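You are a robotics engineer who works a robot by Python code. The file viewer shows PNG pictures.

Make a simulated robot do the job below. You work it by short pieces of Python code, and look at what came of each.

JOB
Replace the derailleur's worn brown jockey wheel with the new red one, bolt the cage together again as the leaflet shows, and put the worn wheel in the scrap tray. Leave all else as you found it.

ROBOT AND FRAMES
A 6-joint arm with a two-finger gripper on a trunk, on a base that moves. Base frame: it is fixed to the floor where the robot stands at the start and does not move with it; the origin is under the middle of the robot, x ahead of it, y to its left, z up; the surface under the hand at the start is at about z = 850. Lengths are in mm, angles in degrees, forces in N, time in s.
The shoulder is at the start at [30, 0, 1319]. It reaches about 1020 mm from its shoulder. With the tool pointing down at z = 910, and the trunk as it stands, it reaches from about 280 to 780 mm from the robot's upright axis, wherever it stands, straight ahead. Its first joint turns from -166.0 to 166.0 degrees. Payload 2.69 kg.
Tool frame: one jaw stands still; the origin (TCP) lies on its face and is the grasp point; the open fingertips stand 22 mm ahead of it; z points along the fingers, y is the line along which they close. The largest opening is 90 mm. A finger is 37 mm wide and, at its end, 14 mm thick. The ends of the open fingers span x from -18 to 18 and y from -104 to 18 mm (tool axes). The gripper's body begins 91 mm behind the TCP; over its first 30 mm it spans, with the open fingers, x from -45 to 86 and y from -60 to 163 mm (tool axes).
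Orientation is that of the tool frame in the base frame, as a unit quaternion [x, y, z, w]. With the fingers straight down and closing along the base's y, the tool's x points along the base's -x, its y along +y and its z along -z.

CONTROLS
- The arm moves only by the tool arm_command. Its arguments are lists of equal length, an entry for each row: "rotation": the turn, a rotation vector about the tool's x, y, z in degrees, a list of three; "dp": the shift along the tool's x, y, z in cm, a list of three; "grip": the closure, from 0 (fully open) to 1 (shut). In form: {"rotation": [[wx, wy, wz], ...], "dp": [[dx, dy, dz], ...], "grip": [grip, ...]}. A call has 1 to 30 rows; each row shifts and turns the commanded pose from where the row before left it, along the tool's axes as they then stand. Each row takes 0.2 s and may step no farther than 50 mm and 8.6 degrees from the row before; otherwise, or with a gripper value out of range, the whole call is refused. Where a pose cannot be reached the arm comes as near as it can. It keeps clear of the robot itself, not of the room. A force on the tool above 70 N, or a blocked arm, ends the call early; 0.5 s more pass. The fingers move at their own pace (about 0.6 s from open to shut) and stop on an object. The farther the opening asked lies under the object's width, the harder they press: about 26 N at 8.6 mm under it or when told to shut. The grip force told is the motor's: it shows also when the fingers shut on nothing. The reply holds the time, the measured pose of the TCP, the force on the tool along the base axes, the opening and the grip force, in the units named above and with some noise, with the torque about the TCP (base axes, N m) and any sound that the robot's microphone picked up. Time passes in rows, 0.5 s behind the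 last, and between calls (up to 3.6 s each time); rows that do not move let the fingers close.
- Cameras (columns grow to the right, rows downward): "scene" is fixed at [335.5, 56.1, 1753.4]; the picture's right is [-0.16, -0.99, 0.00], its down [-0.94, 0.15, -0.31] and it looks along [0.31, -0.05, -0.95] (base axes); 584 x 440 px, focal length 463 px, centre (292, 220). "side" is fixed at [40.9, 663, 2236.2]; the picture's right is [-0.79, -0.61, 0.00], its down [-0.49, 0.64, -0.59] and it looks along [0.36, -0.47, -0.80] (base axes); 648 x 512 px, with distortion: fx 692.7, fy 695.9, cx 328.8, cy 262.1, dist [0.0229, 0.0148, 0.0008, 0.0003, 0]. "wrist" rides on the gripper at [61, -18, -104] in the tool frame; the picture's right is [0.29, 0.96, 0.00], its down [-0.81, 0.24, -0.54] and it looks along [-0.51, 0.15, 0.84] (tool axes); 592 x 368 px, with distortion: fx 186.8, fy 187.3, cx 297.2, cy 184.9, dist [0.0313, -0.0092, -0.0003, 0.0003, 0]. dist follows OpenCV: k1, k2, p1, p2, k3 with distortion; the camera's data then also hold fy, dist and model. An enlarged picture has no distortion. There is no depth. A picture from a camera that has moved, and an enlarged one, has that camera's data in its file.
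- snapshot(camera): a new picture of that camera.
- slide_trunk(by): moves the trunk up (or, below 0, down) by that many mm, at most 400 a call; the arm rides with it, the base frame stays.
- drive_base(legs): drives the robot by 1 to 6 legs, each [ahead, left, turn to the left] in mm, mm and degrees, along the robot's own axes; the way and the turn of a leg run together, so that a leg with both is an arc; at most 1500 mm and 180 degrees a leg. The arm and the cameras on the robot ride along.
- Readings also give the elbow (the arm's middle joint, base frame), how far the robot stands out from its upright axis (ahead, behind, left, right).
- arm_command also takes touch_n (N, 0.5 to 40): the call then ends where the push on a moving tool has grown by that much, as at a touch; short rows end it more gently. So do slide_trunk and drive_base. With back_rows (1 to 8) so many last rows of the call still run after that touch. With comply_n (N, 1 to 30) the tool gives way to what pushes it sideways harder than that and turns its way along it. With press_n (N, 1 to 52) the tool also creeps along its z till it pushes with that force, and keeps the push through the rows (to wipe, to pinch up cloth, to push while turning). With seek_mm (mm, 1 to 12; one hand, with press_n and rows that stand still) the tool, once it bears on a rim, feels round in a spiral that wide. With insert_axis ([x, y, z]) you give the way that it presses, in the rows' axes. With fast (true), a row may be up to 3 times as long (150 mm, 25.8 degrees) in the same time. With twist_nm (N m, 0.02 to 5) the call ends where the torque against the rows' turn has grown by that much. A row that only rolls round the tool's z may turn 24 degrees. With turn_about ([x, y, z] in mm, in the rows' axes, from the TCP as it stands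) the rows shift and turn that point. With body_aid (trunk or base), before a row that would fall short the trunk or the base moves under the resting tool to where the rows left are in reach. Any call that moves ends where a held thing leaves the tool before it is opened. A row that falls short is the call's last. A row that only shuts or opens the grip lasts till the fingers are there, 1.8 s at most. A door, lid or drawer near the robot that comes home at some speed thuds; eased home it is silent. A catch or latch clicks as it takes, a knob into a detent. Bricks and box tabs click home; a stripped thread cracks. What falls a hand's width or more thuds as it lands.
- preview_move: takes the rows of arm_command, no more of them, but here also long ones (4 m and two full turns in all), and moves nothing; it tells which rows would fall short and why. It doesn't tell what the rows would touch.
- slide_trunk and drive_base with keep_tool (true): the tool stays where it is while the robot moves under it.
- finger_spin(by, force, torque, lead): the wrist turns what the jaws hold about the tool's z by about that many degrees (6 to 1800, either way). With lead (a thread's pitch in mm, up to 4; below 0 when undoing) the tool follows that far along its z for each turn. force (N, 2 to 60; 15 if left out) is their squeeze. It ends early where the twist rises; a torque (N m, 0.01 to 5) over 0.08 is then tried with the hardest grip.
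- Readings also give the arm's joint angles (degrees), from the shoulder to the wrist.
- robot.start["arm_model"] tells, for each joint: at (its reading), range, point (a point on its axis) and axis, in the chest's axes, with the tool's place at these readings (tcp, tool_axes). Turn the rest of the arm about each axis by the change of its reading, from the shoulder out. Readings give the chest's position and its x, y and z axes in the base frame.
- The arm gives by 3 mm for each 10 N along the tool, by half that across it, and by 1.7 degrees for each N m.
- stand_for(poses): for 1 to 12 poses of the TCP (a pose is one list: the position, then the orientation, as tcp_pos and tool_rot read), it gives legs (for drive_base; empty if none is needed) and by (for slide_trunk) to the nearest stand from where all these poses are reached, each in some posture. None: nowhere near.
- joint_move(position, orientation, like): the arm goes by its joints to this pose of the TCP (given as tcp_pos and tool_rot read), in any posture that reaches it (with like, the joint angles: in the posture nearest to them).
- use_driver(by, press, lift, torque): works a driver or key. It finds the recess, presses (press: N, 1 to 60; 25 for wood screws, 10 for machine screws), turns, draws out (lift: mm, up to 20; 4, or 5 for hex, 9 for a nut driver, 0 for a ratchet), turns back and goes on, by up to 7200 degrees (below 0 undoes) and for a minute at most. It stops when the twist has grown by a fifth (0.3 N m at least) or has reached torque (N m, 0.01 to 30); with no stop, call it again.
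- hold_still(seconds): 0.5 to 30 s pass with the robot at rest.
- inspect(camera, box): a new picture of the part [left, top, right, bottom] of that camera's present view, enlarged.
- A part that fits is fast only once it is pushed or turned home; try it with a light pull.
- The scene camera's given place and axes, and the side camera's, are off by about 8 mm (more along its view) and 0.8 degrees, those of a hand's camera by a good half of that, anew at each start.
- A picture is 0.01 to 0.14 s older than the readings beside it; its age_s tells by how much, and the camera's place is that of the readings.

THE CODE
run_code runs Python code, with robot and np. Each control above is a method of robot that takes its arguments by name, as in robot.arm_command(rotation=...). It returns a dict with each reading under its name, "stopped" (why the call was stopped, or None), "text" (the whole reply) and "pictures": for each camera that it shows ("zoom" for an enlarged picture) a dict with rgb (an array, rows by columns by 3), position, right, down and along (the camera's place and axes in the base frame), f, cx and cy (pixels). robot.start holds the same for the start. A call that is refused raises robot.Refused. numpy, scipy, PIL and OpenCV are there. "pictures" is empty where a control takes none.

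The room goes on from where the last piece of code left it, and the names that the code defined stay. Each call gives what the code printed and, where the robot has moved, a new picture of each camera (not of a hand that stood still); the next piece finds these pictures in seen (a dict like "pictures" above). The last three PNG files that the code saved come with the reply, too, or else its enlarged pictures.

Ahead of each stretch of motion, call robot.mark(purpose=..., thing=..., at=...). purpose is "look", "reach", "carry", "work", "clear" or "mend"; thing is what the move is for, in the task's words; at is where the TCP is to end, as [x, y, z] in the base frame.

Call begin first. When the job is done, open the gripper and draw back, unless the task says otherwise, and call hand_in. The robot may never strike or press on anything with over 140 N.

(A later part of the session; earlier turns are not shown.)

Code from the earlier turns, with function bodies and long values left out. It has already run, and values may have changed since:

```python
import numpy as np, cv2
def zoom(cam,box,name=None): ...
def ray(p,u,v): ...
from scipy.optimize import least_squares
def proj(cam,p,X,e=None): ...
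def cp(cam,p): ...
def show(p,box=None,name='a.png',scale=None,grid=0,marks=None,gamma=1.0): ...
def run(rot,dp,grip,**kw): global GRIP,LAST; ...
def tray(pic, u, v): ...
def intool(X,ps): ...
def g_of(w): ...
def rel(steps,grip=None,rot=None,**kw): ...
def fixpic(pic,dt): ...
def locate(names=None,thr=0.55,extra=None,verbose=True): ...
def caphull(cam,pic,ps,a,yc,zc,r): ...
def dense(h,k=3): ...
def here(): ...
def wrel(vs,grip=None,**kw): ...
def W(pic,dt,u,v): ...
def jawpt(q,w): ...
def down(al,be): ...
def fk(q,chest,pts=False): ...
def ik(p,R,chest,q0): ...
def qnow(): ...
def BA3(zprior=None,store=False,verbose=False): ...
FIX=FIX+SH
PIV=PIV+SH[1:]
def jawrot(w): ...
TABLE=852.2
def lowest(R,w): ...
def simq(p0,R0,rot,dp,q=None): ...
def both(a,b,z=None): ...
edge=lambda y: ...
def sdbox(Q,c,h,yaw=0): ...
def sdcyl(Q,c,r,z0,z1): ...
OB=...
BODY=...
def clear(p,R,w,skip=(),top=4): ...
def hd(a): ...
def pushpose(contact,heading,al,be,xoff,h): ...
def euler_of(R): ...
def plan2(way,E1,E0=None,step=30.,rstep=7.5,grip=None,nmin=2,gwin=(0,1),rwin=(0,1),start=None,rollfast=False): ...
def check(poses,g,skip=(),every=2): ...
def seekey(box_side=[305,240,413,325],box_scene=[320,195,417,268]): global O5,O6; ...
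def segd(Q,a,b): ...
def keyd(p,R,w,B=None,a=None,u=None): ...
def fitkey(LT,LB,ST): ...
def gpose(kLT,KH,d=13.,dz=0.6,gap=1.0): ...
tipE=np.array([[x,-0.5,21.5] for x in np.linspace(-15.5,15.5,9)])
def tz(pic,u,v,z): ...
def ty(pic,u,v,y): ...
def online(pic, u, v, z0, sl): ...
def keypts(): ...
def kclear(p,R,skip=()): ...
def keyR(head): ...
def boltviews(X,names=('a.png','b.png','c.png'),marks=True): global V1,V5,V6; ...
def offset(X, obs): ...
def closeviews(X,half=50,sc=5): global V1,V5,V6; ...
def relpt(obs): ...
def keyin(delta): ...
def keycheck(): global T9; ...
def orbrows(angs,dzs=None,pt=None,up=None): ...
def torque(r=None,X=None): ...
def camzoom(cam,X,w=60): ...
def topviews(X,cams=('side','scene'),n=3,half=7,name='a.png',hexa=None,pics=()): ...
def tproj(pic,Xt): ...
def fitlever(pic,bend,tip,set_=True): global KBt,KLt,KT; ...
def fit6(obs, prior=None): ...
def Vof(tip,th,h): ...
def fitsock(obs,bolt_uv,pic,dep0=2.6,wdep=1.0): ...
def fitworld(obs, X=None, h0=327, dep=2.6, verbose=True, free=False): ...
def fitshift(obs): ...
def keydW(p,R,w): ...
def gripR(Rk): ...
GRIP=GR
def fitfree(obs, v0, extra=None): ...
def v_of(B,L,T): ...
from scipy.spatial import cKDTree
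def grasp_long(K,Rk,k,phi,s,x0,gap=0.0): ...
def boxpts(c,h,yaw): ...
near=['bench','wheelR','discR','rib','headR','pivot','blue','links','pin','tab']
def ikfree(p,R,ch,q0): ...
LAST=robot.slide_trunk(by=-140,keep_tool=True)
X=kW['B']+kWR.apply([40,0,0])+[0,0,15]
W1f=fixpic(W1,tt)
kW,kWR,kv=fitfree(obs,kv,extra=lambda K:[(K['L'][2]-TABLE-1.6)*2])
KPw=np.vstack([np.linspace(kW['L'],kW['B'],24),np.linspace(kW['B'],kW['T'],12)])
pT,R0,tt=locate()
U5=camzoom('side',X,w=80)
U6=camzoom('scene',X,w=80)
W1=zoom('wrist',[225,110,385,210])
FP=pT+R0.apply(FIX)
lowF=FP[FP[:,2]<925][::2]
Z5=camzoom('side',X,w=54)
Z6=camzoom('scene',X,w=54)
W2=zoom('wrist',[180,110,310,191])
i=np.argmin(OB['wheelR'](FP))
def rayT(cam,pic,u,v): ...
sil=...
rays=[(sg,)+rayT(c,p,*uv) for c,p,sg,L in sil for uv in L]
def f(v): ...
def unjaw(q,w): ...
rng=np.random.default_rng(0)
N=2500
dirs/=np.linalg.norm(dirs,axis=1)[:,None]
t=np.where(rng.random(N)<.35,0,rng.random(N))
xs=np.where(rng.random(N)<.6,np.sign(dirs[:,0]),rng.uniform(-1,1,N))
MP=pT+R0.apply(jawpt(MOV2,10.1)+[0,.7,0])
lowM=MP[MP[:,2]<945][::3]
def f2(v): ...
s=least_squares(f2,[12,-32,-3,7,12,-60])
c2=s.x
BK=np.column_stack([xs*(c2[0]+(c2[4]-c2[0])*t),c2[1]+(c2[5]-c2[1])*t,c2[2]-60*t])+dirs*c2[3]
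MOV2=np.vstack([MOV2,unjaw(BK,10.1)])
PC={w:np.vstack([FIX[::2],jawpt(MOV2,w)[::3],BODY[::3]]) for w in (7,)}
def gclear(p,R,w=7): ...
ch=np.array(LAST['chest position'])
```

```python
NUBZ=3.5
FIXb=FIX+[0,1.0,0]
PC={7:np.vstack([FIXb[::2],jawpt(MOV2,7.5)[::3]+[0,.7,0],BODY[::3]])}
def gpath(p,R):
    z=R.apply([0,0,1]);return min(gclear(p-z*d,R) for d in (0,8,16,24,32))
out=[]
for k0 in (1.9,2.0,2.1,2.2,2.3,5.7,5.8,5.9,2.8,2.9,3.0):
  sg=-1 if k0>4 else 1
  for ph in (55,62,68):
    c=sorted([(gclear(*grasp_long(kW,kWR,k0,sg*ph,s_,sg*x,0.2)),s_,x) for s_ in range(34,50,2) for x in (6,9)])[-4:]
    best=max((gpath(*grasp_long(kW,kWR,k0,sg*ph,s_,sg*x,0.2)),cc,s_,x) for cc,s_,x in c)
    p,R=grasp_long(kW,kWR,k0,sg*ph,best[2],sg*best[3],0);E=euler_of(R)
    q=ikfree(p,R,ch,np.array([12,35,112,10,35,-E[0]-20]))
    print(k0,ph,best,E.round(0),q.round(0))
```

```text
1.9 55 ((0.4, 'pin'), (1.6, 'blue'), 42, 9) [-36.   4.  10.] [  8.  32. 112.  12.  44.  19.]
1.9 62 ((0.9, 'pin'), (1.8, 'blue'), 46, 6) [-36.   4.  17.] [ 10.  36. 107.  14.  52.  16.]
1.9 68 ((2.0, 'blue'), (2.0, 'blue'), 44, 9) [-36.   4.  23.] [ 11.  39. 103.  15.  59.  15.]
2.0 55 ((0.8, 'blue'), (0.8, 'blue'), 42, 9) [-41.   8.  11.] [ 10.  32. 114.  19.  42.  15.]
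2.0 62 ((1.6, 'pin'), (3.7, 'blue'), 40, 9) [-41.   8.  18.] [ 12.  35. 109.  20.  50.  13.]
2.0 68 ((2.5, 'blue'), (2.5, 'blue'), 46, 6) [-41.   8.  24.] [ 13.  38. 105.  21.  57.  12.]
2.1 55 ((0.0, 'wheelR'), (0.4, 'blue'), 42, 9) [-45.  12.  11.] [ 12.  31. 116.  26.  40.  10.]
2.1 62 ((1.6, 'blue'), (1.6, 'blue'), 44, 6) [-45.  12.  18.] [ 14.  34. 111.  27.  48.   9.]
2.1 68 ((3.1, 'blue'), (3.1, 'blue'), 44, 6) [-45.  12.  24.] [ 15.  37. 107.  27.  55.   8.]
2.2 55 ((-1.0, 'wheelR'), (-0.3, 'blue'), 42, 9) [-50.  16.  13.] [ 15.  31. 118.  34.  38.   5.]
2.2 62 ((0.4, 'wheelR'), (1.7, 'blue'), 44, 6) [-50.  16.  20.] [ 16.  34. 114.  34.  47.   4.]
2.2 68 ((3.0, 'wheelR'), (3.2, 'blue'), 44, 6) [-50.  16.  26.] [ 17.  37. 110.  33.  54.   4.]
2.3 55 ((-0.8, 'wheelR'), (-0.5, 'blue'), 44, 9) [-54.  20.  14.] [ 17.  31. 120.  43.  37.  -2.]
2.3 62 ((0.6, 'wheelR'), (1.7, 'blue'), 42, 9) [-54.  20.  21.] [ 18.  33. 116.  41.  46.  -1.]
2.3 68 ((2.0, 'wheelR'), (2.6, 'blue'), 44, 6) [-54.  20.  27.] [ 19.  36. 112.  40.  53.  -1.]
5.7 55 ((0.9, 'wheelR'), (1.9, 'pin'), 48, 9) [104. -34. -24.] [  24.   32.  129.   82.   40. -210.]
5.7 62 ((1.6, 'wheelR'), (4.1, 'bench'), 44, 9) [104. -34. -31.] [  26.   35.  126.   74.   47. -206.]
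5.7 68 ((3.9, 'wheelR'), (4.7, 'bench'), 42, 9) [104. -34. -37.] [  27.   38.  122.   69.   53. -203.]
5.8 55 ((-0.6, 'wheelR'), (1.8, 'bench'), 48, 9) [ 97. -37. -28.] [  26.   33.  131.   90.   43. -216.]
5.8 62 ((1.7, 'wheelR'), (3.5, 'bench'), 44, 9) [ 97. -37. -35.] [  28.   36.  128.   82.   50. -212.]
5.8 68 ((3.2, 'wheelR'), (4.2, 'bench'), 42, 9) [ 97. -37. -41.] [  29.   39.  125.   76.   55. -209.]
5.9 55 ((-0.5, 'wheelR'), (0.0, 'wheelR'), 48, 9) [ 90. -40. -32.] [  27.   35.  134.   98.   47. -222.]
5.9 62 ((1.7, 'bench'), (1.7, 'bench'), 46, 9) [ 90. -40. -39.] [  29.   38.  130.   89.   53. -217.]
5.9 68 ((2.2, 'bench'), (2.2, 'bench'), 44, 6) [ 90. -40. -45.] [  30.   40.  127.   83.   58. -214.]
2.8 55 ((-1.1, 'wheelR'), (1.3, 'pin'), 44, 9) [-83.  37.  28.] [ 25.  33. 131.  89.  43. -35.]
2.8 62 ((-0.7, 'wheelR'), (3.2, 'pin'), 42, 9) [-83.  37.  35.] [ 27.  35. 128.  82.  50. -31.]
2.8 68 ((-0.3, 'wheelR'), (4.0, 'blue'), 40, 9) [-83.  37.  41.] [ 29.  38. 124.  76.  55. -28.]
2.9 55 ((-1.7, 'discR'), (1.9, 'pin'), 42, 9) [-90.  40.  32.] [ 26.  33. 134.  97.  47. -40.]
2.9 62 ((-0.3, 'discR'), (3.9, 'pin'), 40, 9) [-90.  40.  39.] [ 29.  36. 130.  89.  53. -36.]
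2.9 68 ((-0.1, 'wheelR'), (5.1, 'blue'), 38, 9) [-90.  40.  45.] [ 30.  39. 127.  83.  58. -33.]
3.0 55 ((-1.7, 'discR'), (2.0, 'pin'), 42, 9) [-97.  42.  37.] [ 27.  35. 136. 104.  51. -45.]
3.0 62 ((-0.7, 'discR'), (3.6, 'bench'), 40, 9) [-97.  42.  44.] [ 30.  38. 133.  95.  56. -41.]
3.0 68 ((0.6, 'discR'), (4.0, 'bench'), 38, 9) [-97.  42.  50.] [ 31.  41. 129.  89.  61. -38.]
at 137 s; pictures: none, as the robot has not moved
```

```python
GK,GPH,GS,GX=2.04,65,42,8
pg,Rg=grasp_long(kW,kWR,GK,GPH,GS,GX,0.2);Eg=euler_of(Rg);print(Eg,gclear(pg,Rg))
print({n:intool(kW[n],(pg,Rg)).round(1) for n in 'LBT'})
for d in (0,6,12,18,24,30,36,44):
    print(d,max((gclear(pg+Rg.apply([dx,0.8,-d]),Rg),dx) for dx in range(-10,11,2)),[gclear(pg+Rg.apply([dx,0.8,-d]),Rg)[0] for dx in (-6,-4,-2,0,2)])
pre=pg+Rg.apply([-3,0.8,-42])
up=pT+R0.apply([0.5,0,-34])
rotA,dpA,gA,posesA=plan2([up],euler_of(R0),start=(pT,R0),step=8)
top=(up+pre)/2+[0,0,24]
rotB,dpB,gB,posesB=plan2([up+R0.apply([0,0,-14]),top,pre+Rg.apply([0,0,-12]),pre],Eg,start=(up,R0),step=12,rstep=8.55,grip=g_of(7.5),rwin=(0.05,.92))
poses=posesA+posesB;g=gA+gB
print(len(poses),np.array([keydW(p,R,10) for p,R in poses]),np.array([clear(p,R,10,(),1)[0][0] for p,R in poses]));check(poses,g)
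```

```text
[-42.4   9.6  20.9] (3.1, 'blue')
{'L': array([-37.5,  -2.7,  24.7]), 'B': array([ 46.1,  -2.7, -14.2]), 'T': array([ 38.5, -31.1, -30.6])}
0 ((2.6, 'blue'), 0) [-1.2, -0.2, 1.0, 2.6, 2.0]
6 ((3.8, 'pin'), -2) [2.1, 3.0, 3.8, 2.5, 1.7]
12 ((5.8, 'pin'), -6) [5.8, 4.7, 3.1, 1.6, 0.6]
18 ((7.0, 'pin'), -6) [7.0, 5.5, 4.1, 2.9, 1.7]
24 ((9.2, 'pin'), -6) [9.2, 8.0, 6.3, 4.4, 2.6]
30 ((11.9, 'wheelR'), -6) [11.9, 10.1, 8.3, 6.5, 4.8]
36 ((16.0, 'pin'), -8) [14.6, 12.9, 11.5, 10.0, 8.6]
44 ((22.1, 'pin'), -10) [19.6, 18.3, 17.1, 16.0, 15.0]
37 [ 0.2  0.2  1.9  7.2 12.1 15.6 16.7 16.9 17.  17.3 17.7 18.3 19.2 20.2 21.4 23.  25.2 27.  27.  27.2 27.3 27.4 27.6 27.9 28.4 29.  29.7 29.  28.1
 27.4 26.3 25.1 23.1 21.7 21.  19.8 18.6] [ 2.4  6.2  6.2  5.3  6.2  7.7  8.4  9.1  9.8 10.7 11.6 12.8 14.1 15.6 17.3 19.1 21.6 24.4 27.  27.1 27.  26.6 26.  25.4 24.8 24.5 24.3 24.4 23.9
 23.4 23.  22.9 20.6 18.6 17.3 16.2 15.1]
rows 37 clear (2.9, 'mov', 'pin', 0) ik err 0.0 end q [ 14.6  33.5 104.8  21.   58.5  12.3] min|j6| 36.0 max dq [ 1.1  1.4  1.9  3.7  2.8 11.8]
at 137 s; pictures: none, as the robot has not moved
```

```python
pre=pg+Rg.apply([-6,-0.3,-42])
up=pT+R0.apply([2,0.6,-34])
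rotA,dpA,gA,posesA=plan2([pT+R0.apply([0.8,0.6,-8]),up],euler_of(R0),start=(pT,R0),step=8)
top=(up+pre)/2+[0,0,22]
rotB,dpB,gB,posesB=plan2([up+R0.apply([0,0,-14]),top,pre+Rg.apply([0,0,-12]),pre],Eg,start=(up,R0),step=12,rstep=8.55,rwin=(0.05,.92),grip=g_of(6.8),gwin=(.5,.52))
robot.mark(purpose='mend',thing='hex key',at=pg.tolist())
r=run(list(rotA)+list(rotB),list(dpA)+list(dpB),gA+gB)
def trio(X,w=70,box=[215,100,375,200],pts=None):
    global U5,U6,W1,pT,R0,tt,W1f
    pT,R0,tt=locate()
    U5=camzoom('side',X,w=w);U6=camzoom('scene',X,w=w);W1=zoom('wrist',box);W1f=fixpic(W1,tt)
    tp=pT+R0.apply(tipE+[0,1.2,0]);pts=KPw if pts is None else pts
    show(U5,[60,40,590,470],'a.png',scale=2,grid=20,gamma=.65,marks=[(proj('side',U5,pts),(0,255,0)),(proj('side',U5,tp),(255,0,0))])
    show(U6,[60,20,520,420],'b.png',scale=2,grid=20,gamma=.65,marks=[(proj('scene',U6,pts),(0,255,0)),(proj('scene',U6,tp),(255,0,0))])
    show(W1,[60,0,520,373],'c.png',scale=2,grid=20,gamma=.6,marks=[(proj('wrist',W1f,pts),(0,255,0))])
trio(X)
```

```text
t 145.5 tcp [620.6, -92.0, 927.0] yaw -42.0 lean [-9.61, 20.15] F [-0.2, 0.9, 0.3] M [0.01, -0.01, -0.01] w 6.0 gf 0.1 j7 12.2 stop: None
    ["joints allow a turn about the tool's z of: [160.0, -180.0]"]
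fix [-0.3  0.4 -0.3] [('pivot', 0.8), ('holeA', 0.9), ('holeB', 0.91), ('hldR', 0.87), ('boltR', 0.64), ('g2', 0.83), ('g1', 0.71)] [1.  1.2 1.3 1.3 1.9 0.9 0.5]
at 146 s; pictures: scene, wrist, side, a.png, b.png, c.png
```

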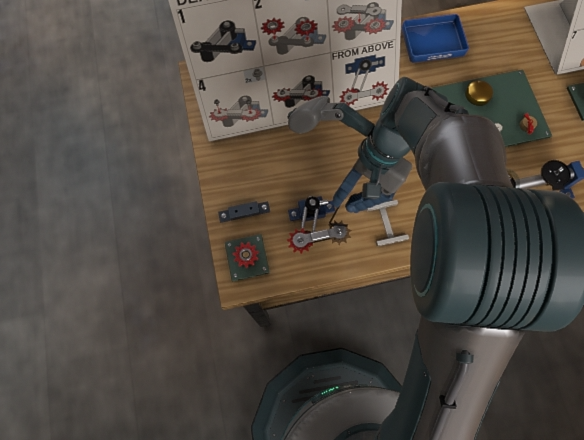

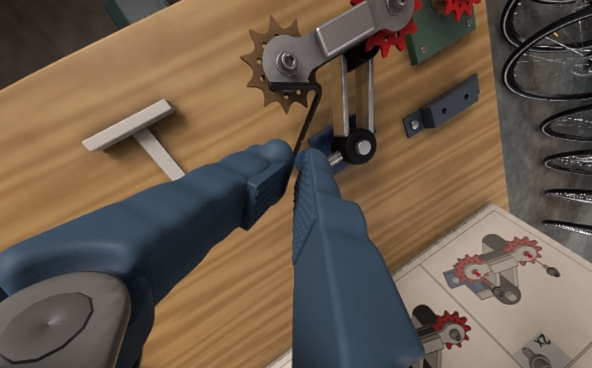

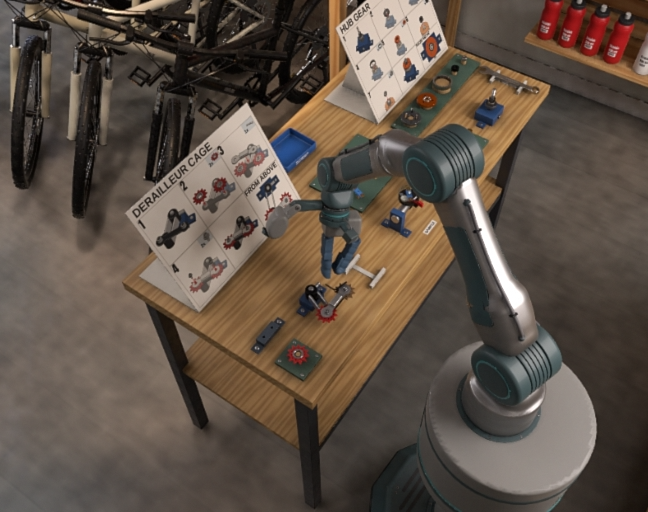

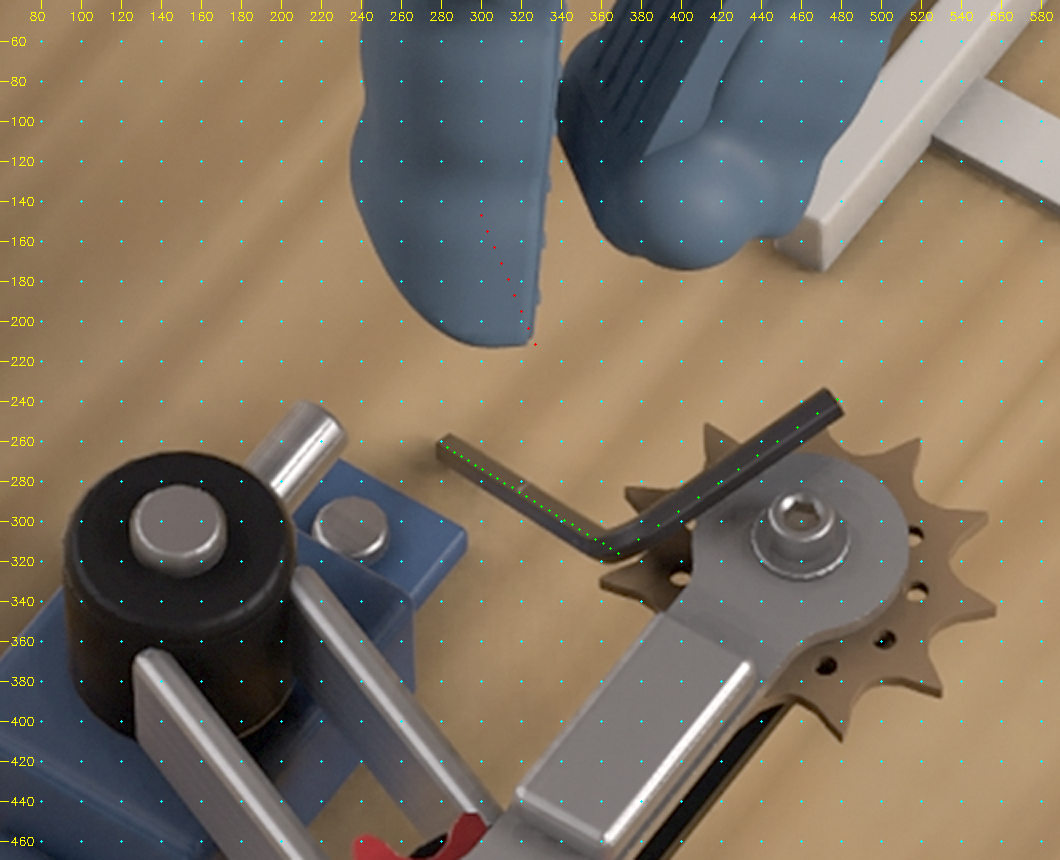

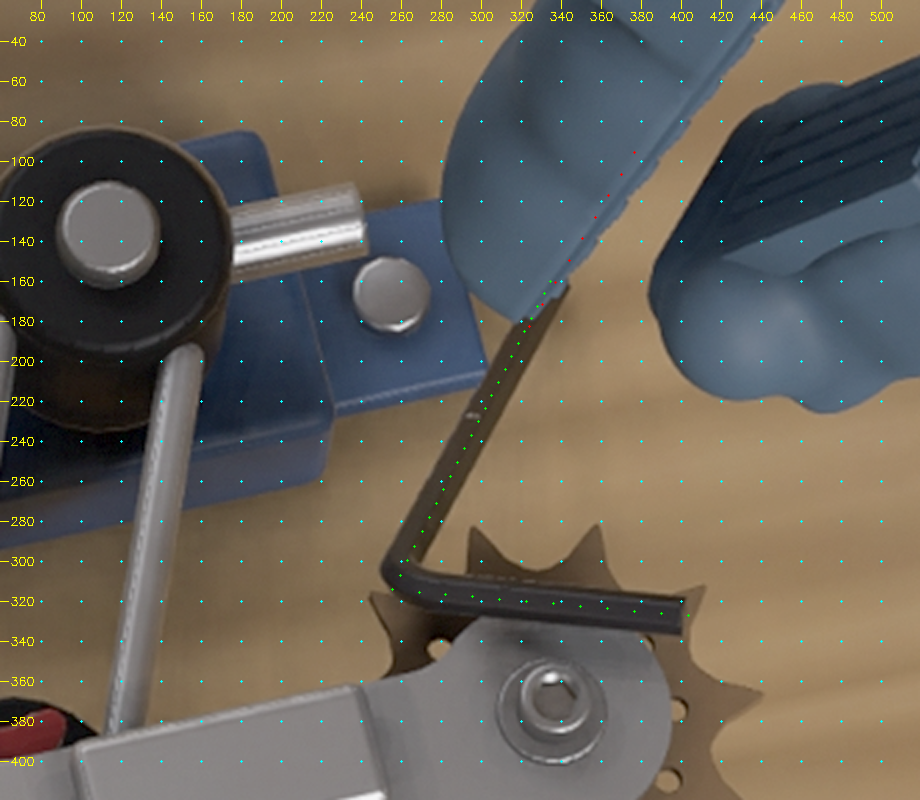

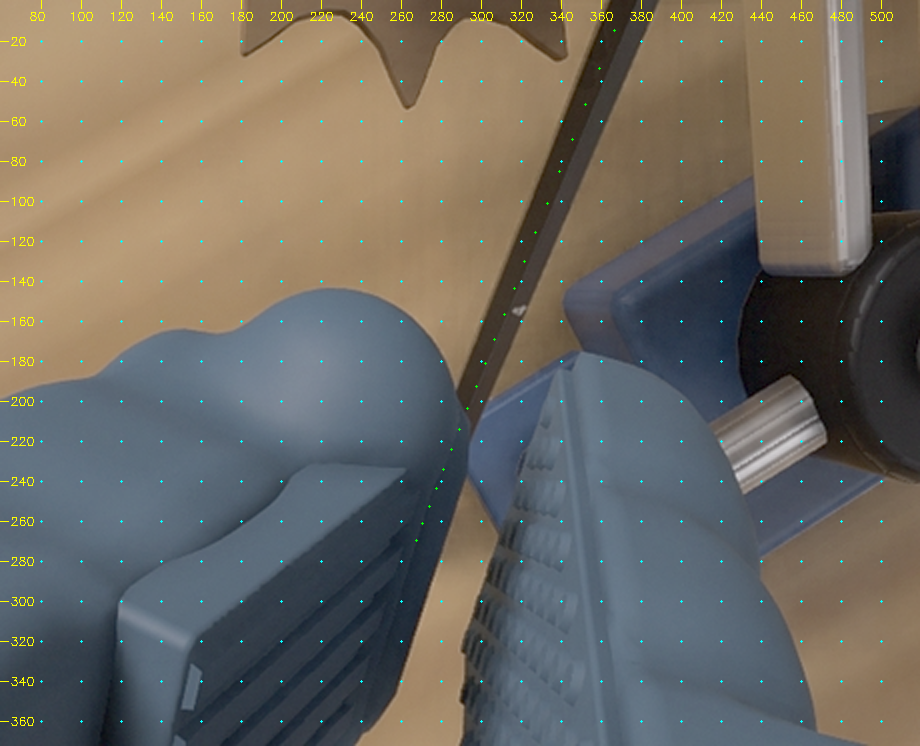

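```python
obs=[('side',U5,'L',(281,264),1),('side',U5,'T',(476,240.5),1),('side',U5,'BL',(340,299.5),1),('side',U5,'BT',(400,295),1),
 ('scene',U6,'L',(337,161),.5),('scene',U6,'T',(400.5,327.5),1),('scene',U6,'BL',(275,272),1),('scene',U6,'BL',(310,207),1),('scene',U6,'BT',(300,317.5),1),
 ('wrist',W1f,'BL',(370,12),.7),('wrist',W1f,'BL',(335,103),.7),('wrist',W1f,'BL',(303,183),.7)]
kW,kWR,kv=fitfree(obs,kv,extra=lambda K:[(K['L'][2]-TABLE-1.6)*2])
KPw=np.vstack([np.linspace(kW['L'],kW['B'],24),np.linspace(kW['B'],kW['T'],12)])
pg,Rg=grasp_long(kW,kWR,GK,GPH,GS,GX,-0.4);Eg=euler_of(Rg);print(Eg,euler_of(R0),gclear(pg,Rg),clear(pg,Rg,9.5,(),4))
print({n:intool(kW[n],(pT,R0)).round(1) for n in 'LBT'})
way=[pg+Rg.apply(v) for v in ([-6,1.0,-30],[-5,1.0,-18],[-3.5,1.0,-10])]
rot,dp,g,poses=plan2(way,Eg,start=(pT,R0),step=5,rwin=(0,.3),grip=g_of(9.6),gwin=(0,.01))
print([keydW(p,R,9) for p,R in poses],[gclear(p,R) for p,R in poses])
r=run(rot,dp,g,touch_n=4)
trio(X)
print({n:intool(kW[n],(pT,R0)).round(1) for n in 'LBT'},intool(pg,(pT,R0)),gclear(pT,R0))
```

```text
{'B': [577.1, -51.4, 918.3], 'L': [631.9, -86.9, 853.1], 'T': [566.4, -82.2, 926.0]} [ 1.5 -0.9  0.3 -0.3  0.4  0.7 -1.6 -0.6  0.3 -0.1 -0.   0.8 -1.   0.5 -0.2  0.1 -1.4]
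[-42.4   9.4  20.7] [-42.1   9.3  21.2] (3.4, 'blue') [(3.9, 'fix', 'blue'), (5.1, 'fix', 'pin'), (5.3, 'mov', 'wheelR'), (6.9, 'fix', 'tab')]
{'L': array([-31.1,  -1.8,  67.3]), 'B': array([52.8, -1.6, 29.1]), 'T': array([ 45.5, -30. ,  12.8])}
[np.float64(18.6), np.float64(15.5), np.float64(11.8), np.float64(7.8), np.float64(3.9), np.float64(0.7), np.float64(0.4), np.float64(0.4), np.float64(0.4)] [(17.5, 'wheelR'), (15.2, 'wheelR'), (12.9, 'wheelR'), (11.0, 'wheelR'), (8.9, 'pin'), (7.1, 'pin'), (5.1, 'pin'), (4.5, 'pin'), (4.2, 'pin')]
t 147.6 tcp [614.4, -78.7, 897.8] yaw -42.5 lean [-8.98, 20.35] F [0.2, 0.2, 1.0] M [-0.02, 0.01, -0.01] w 10.2 gf 0.1 j7 11.2 stop: None
    ["joints allow a turn about the tool's z of: [160.0, -180.0]"]
fix [-0.3  0.8  1.1] [('pivot', 0.73), ('holeA', 0.9), ('holeB', 0.92), ('hldR', 0.84), ('boltR', 0.55), ('g2', 0.82), ('g1', 0.63)] [1.1 1.7 1.4 1.5 3.8 0.6 0.9]
{'L': array([-33.5,  -3. ,  35.1]), 'B': array([50.2, -2.9, -3.7]), 'T': array([ 42.6, -31.2, -20.2])} [ 4.1 -0.8 10.5] (4.8, 'pin')
at 148 s; pictures: scene, wrist, side, a.png, b.png, c.png
```

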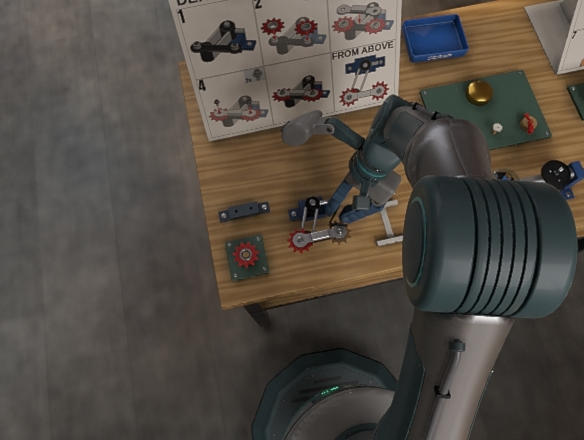

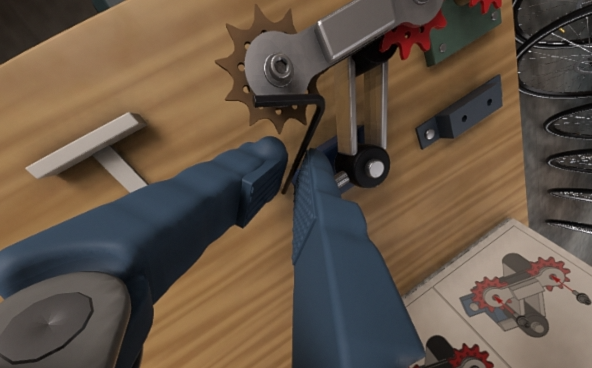

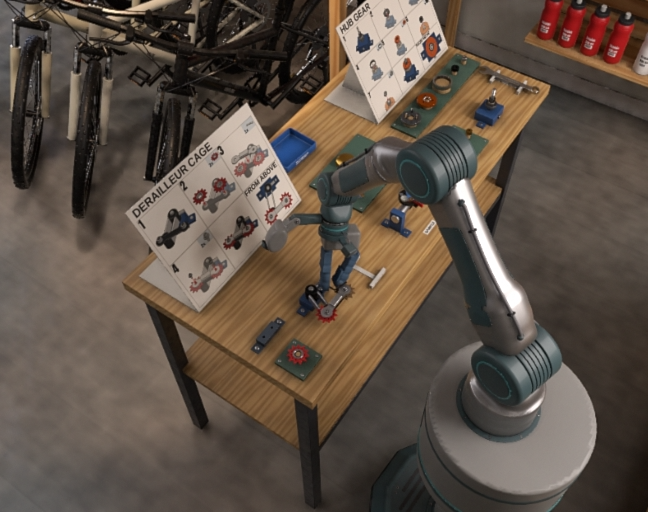

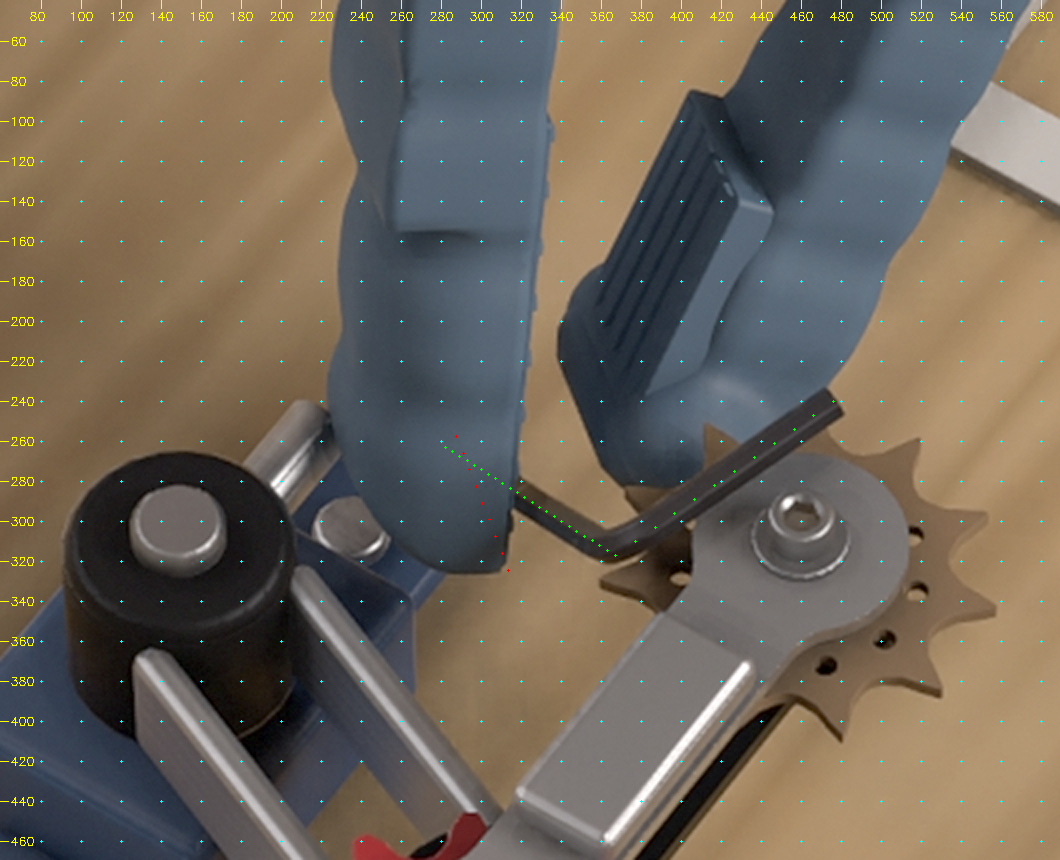

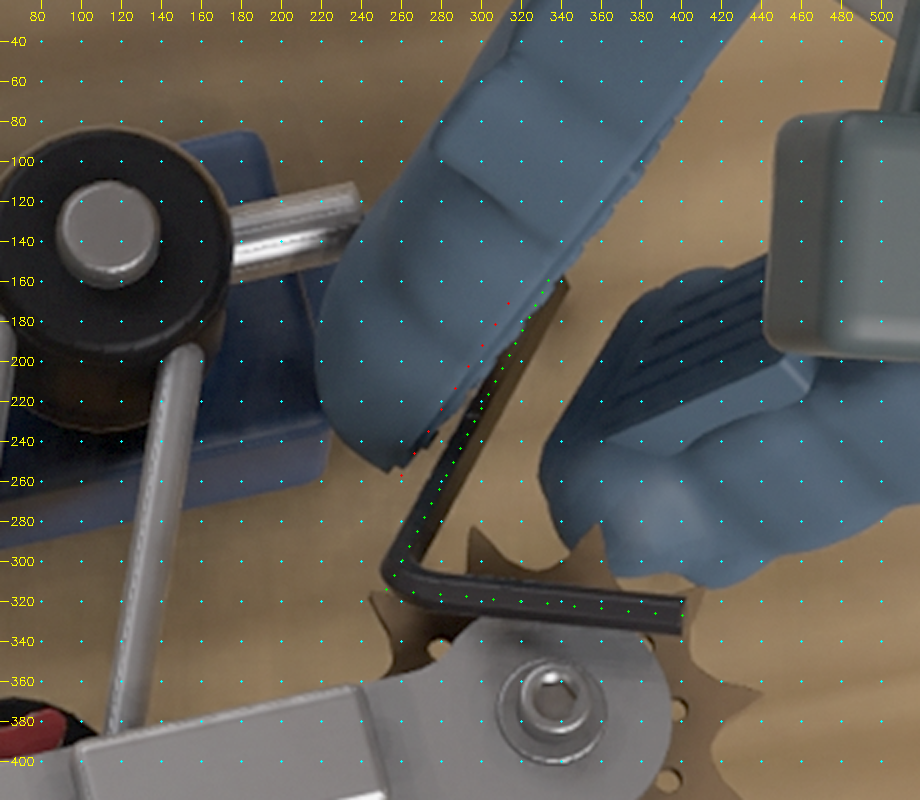

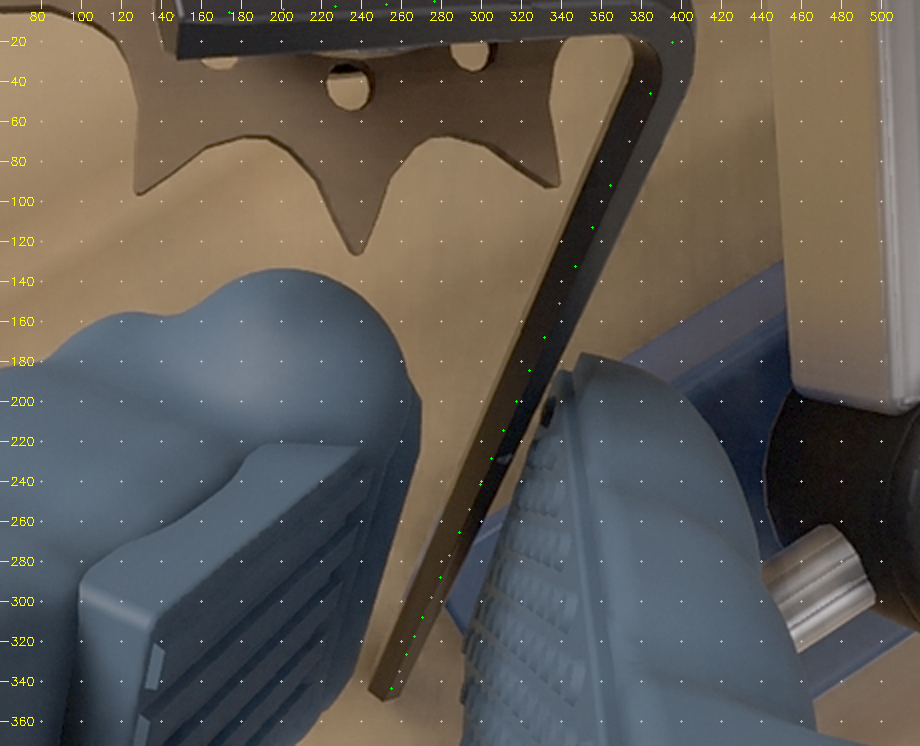

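```python
r=rel([[0.8,-.3,2.5],[1.2,-.3,3],[1.3,-.3,3],[.8,-.3,2],[0,0,0]],touch_n=4)
trio(X)
print({n:intool(kW[n],(pT,R0)).round(1) for n in 'LBT'},intool(pg,(pT,R0)),gclear(pT,R0))
```

```text
t 149.2 tcp [610.7, -75.0, 890.0] yaw -42.5 lean [-8.98, 20.35] F [-0.7, -0.6, 0.1] M [-0.02, 0.01, 0.02] w 10.2 gf 0.1 j7 10.8 stop: stopped in row 5: the force on the tool changed by as much as was asked; the commanded pose now lies on the row's line, as far along as the tool got
    ["joints allow a turn about the tool's z of: [160.0, -180.0]", "stopped in row 5: the force on the tool changed by as much as was asked; the commanded pose now lies on the row's line, as far along as the tool got"]
fix [0.5 0.6 0. ] [('pivot', 0.7), ('holeA', 0.89), ('holeB', 0.91), ('hldR', 0.83), ('boltR', 0.59), ('g2', 0.82), ('g1', 0.64)] [2.  1.  0.9 1.6 1.  1.  1.8]
{'L': array([-36.8,  -1.6,  26.1]), 'B': array([ 46.9,  -1.4, -12.8]), 'T': array([ 39.3, -29.7, -29.2])} [0.8 0.6 1.4] (3.6, 'blue')
at 149 s; pictures: scene, wrist, side, a.png, b.png, c.png
```

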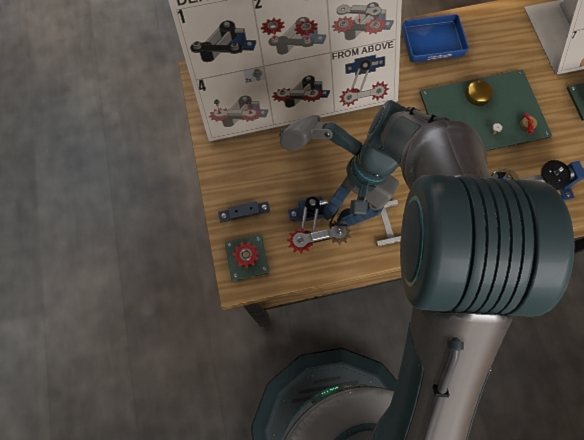

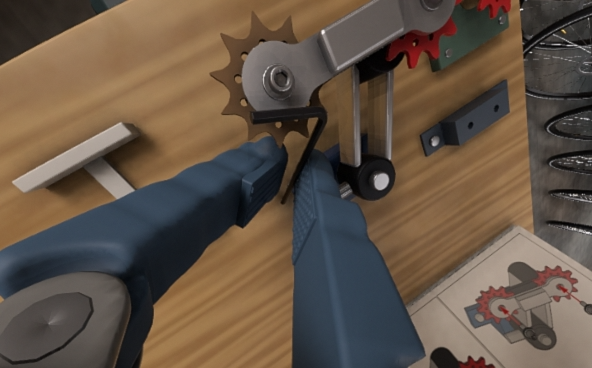

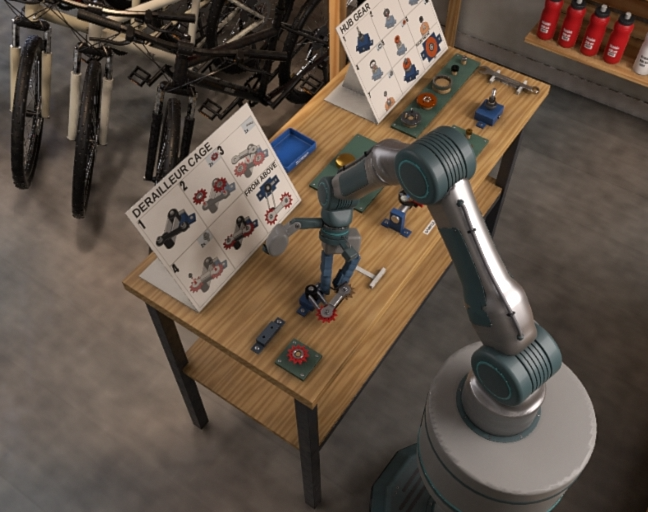

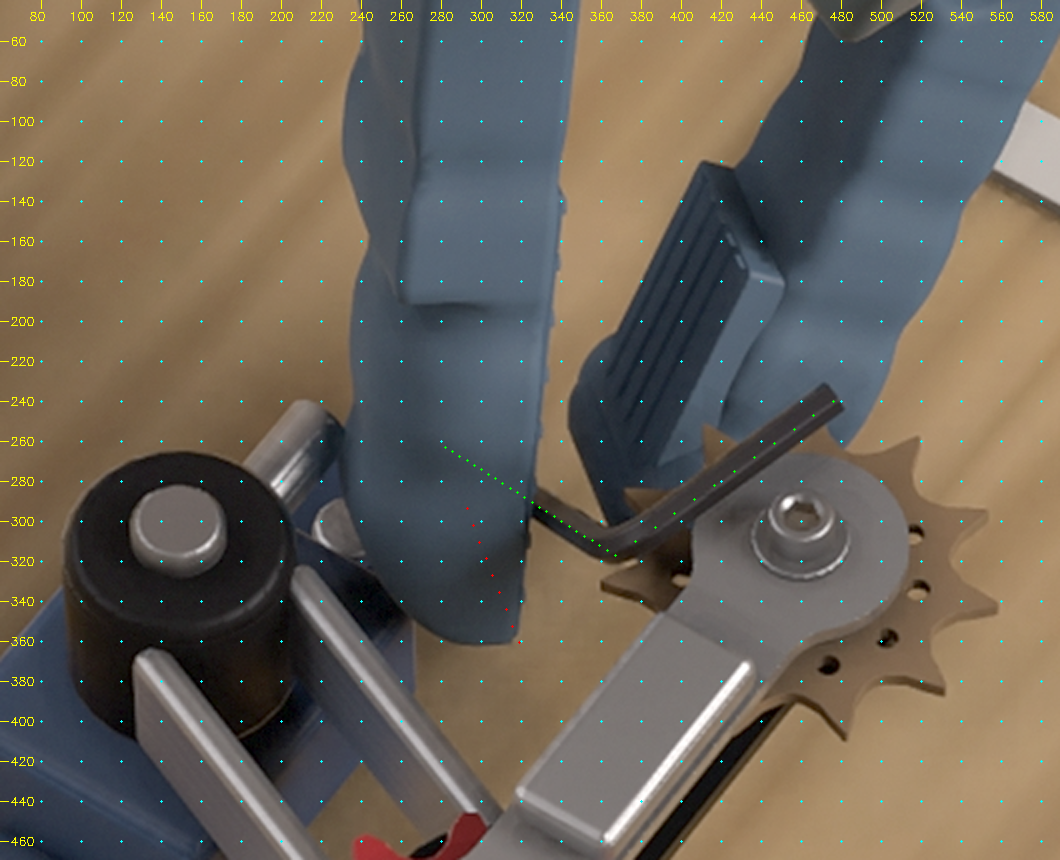

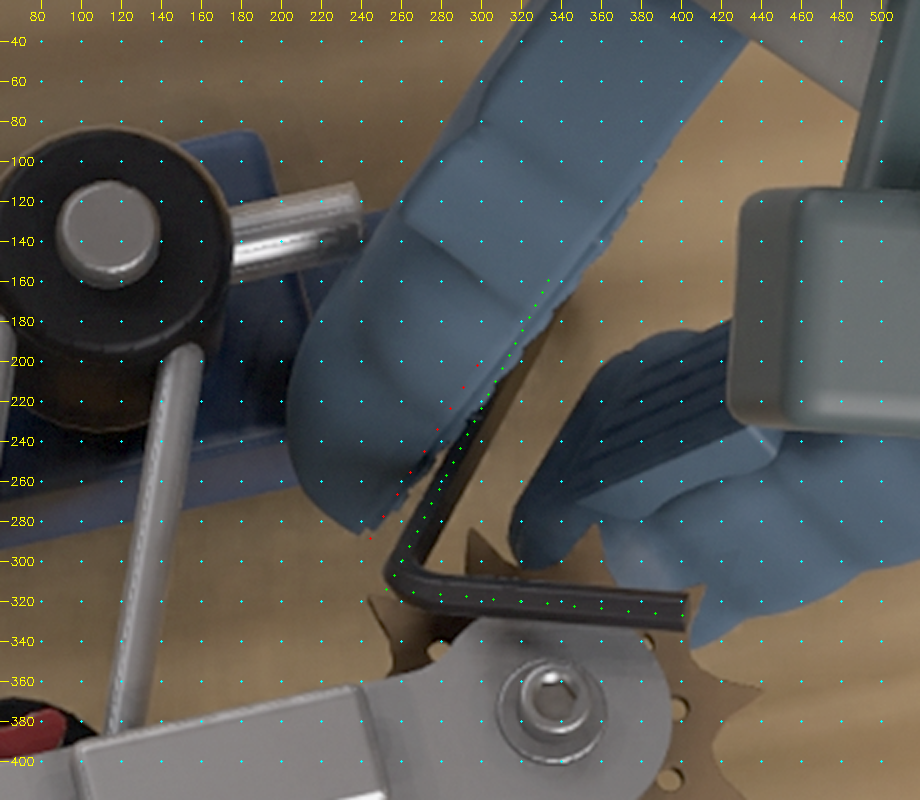

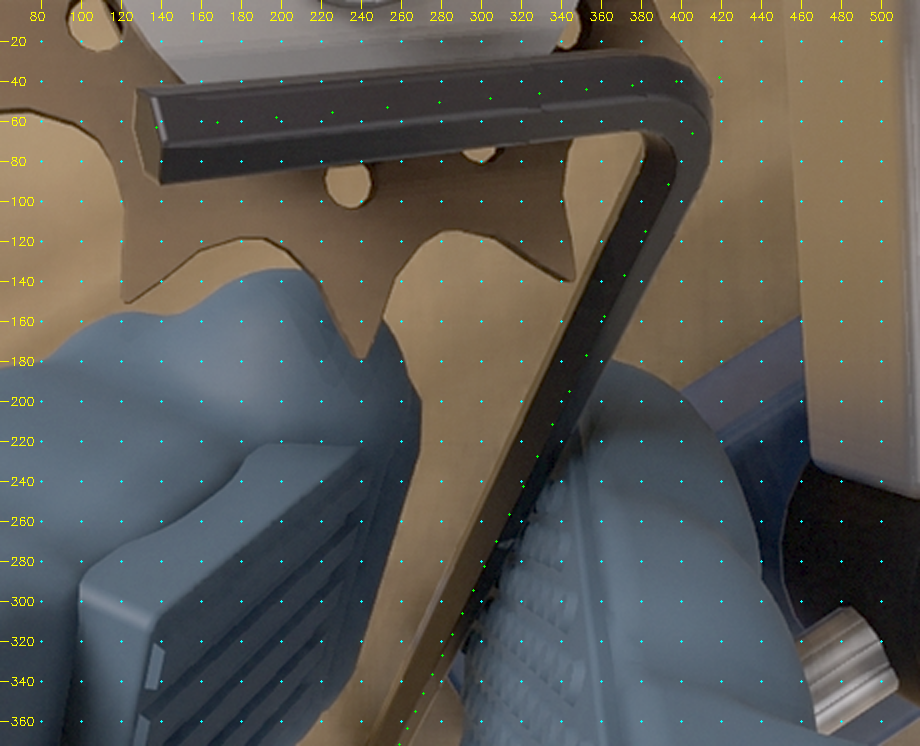

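```python
def tx(pic,u,v,x):
    o,d=tray(pic,u,v);return o+d*(x-o[0])/d[0]
W2=zoom('wrist',[250,135,349,197]);show(W2,[100,0,450,373],'a.png',scale=2,grid=20,gamma=.5)
Z5=camzoom('side',X,w=40);show(Z5,None,'b.png',scale=2,grid=20,gamma=.55)
for x in (12,13.6,15):
    q=np.array([tx(W1,270,200,x),tx(W1,270,222,x),tx(W1,262,185,x),tx(W1,241,224,x)]);print(x,q.round(1).tolist(),jawpt(unjaw(q,10.2),3).round(1).tolist())
gx,gy,gz=np.meshgrid(np.linspace(-18.5,18.5,12),np.linspace(.5,14.5,6),np.linspace(0,22,8));BOXF=np.column_stack([gx.ravel(),gy.ravel(),gz.ravel()])
for dv in ([0,0,0],[3,0,0],[5,0,0],[5,0,-1],[3,0,1],[-2,0,2],[-3,0,3],[-4,0,4],[0,-1,2],[2,-1,1]):
    p=pT+R0.apply(dv);Q=p+R0.apply(BOXF);Bt,Lt=intool(kW['B'],(p,R0)),intool(kW['L'],(p,R0))
    print(dv,'box',{n:round(float(OB[n](Q).min()),1) for n in ('blue','pin','tab','bench')},clear(p,R0,10.2,(),2),'cross',round(Bt[0]+(3.5-Bt[2])*(Lt[0]-Bt[0])/(Lt[2]-Bt[2]),1))
```

```text
12 [[12.0, -10.9, 11.9], [12.0, -10.5, 3.3], [12.0, -12.6, 17.4], [12.0, -15.0, -0.2]] [[12.0, -2.9, 8.6], [12.0, -3.3, 0.0], [12.0, -4.2, 14.2], [12.0, -8.1, -3.1]]
13.6 [[13.6, -11.2, 8.1], [13.6, -10.8, -0.1], [13.6, -12.8, 13.4], [13.6, -15.2, -3.5]] [[13.6, -3.5, 4.8], [13.6, -3.9, -3.4], [13.6, -4.7, 10.3], [13.6, -8.5, -6.5]]
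15 [[15.0, -11.4, 4.8], [15.0, -11.1, -3.2], [15.0, -13.0, 10.0], [15.0, -15.3, -6.5]] [[15.0, -4.1, 1.6], [15.0, -4.4, -6.5], [15.0, -5.2, 6.8], [15.0, -8.9, -9.4]]
[0, 0, 0] box {'blue': -1.6, 'pin': 6.4, 'tab': 5.9, 'bench': 11.4} [(4.1, 'fix', 'blue'), (5.9, 'mov', 'wheelR')] cross 11.8
[3, 0, 0] box {'blue': -1.4, 'pin': 6.3, 'tab': 6.7, 'bench': 12.5} [(3.1, 'mov', 'wheelR'), (4.2, 'fix', 'blue')] cross 8.8
[5, 0, 0] box {'blue': -0.5, 'pin': 6.4, 'tab': 7.7, 'bench': 13.2} [(1.2, 'mov', 'wheelR'), (2.9, 'fix', 'blue')] cross 6.8
[5, 0, -1] box {'blue': -0.6, 'pin': 6.4, 'tab': 8.6, 'bench': 14.1} [(0.9, 'mov', 'wheelR'), (3.3, 'fix', 'blue')] cross 8.9
[3, 0, 1] box {'blue': -1.7, 'pin': 6.4, 'tab': 5.8, 'bench': 11.5} [(3.3, 'mov', 'wheelR'), (3.7, 'fix', 'blue')] cross 6.6
[-2, 0, 2] box {'blue': -1.1, 'pin': 6.4, 'tab': 3.5, 'bench': 8.9} [(1.8, 'fix', 'blue'), (5.3, 'fix', 'tab')] cross 9.5
[-3, 0, 3] box {'blue': -1.4, 'pin': 6.4, 'tab': 2.4, 'bench': 7.6} [(1.1, 'fix', 'blue'), (4.1, 'fix', 'tab')] cross 8.3
[-4, 0, 4] box {'blue': -1.5, 'pin': 6.5, 'tab': 1.3, 'bench': 6.3} [(-0.0, 'fix', 'blue'), (2.9, 'fix', 'tab')] cross 7.2
[0, -1, 2] box {'blue': -0.7, 'pin': 7.3, 'tab': 3.9, 'bench': 9.4} [(4.0, 'fix', 'blue'), (6.0, 'fix', 'tab')] cross 7.5
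[2, -1, 1] box {'blue': -0.4, 'pin': 7.4, 'tab': 5.5, 'bench': 11.0} [(4.4, 'mov', 'wheelR'), (5.0, 'fix', 'blue')] cross 7.6
at 149 s; pictures: a.png, b.png
```

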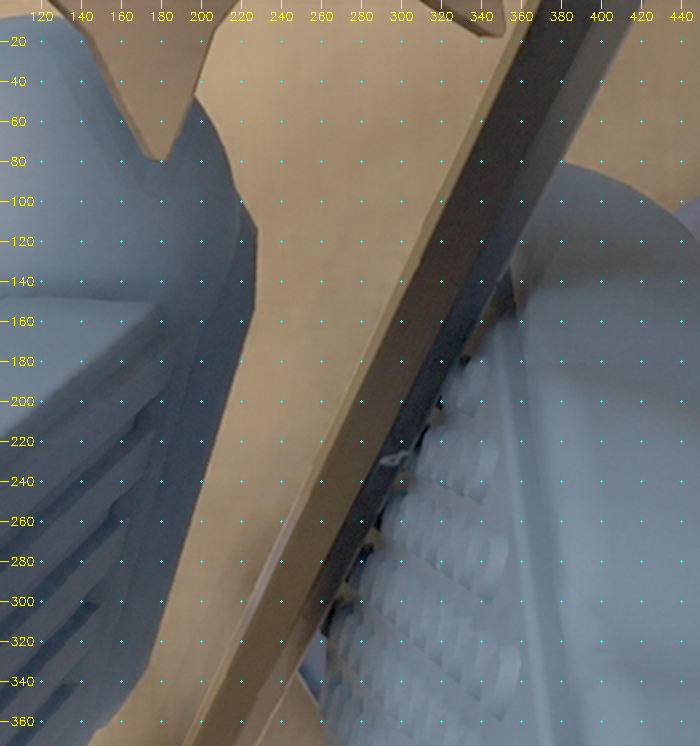

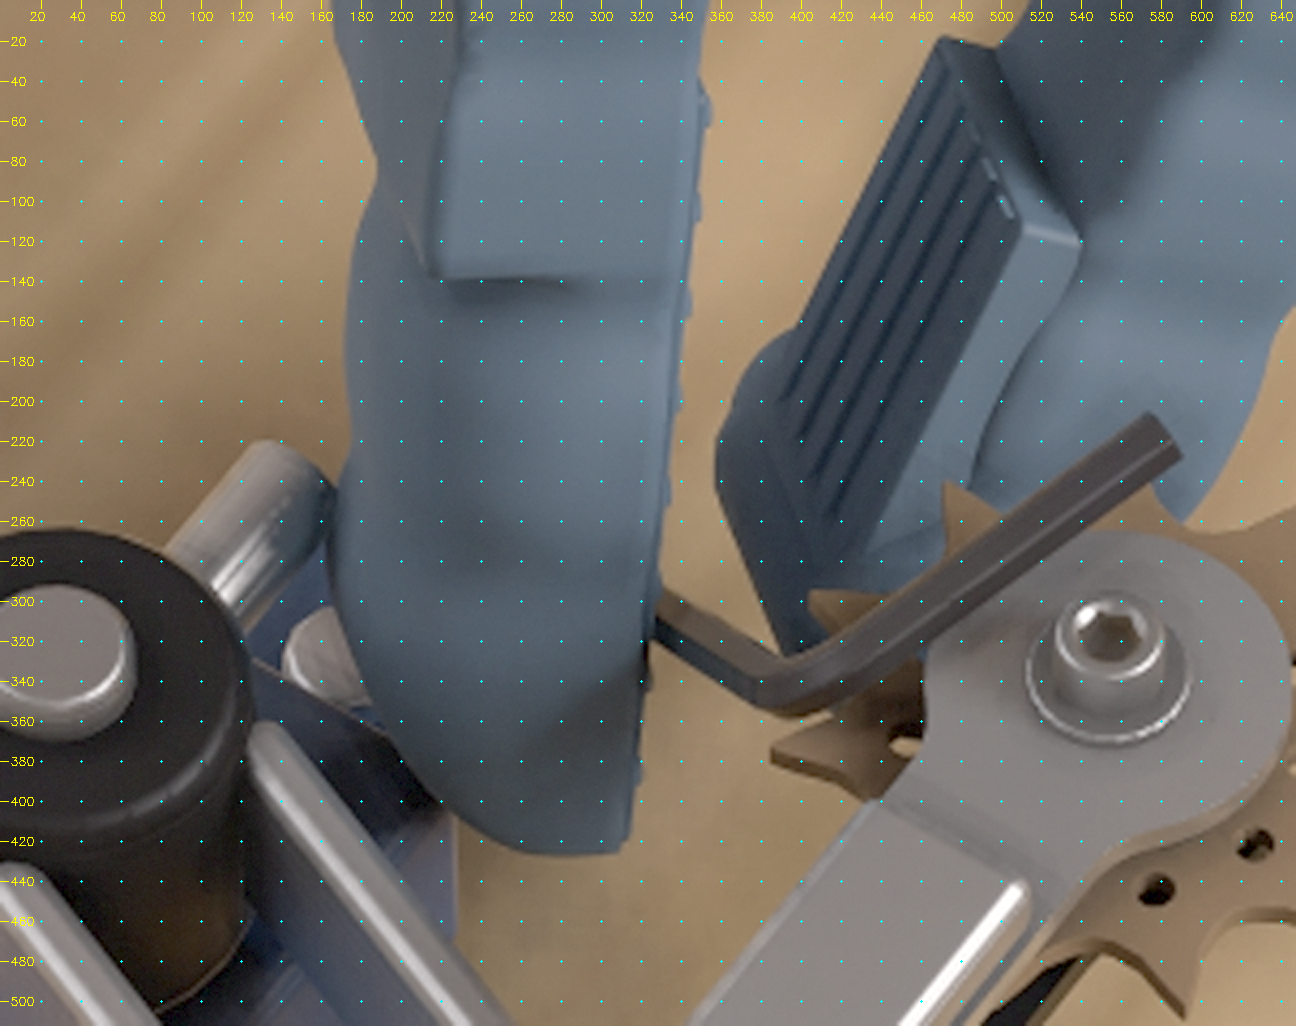

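```python
p=pT+R0.apply([2,-.4,.4]);print([clear(p,R0,w,(),2) for w in (10,7,3)])
r=rel([[1,-.2,0.1],[1,-.2,.3],[0,0,0],[0,0,0],[0,0,0],[0,0,0],[0,0,0]],grip=[GRIP,g_of(7),g_of(7),g_of(3.8),1.,1.,1.])
trio(X)
```

```text
[[(4.1, 'mov', 'wheelR'), (4.8, 'fix', 'blue')], [(3.6, 'mov', 'wheelR'), (4.8, 'fix', 'blue')], [(3.5, 'mov', 'wheelR'), (4.8, 'fix', 'blue')]]
t 155.4 tcp [607.1, -71.5, 891.5] yaw -42.6 lean [-9.06, 20.4] F [-0.9, -1.8, 0.5] M [-0.03, -0.04, 0.0] w 4.3 gf 2.4 j7 10.9 stop: None
    ['mean force: [0.15, -1.59, 0.76]', "joints allow a turn about the tool's z of: [160.0, -180.0]"]
fix [0.5 0.5 0.3] [('pivot', 0.7), ('holeA', 0.89), ('holeB', 0.91), ('hldR', 0.83), ('boltR', 0.59), ('g2', 0.82), ('g1', 0.62)] [3.8 1.2 1.4 1.4 1.3 1.5 2.2]
at 155 s; pictures: scene, wrist, side, a.png, b.png, c.png
```

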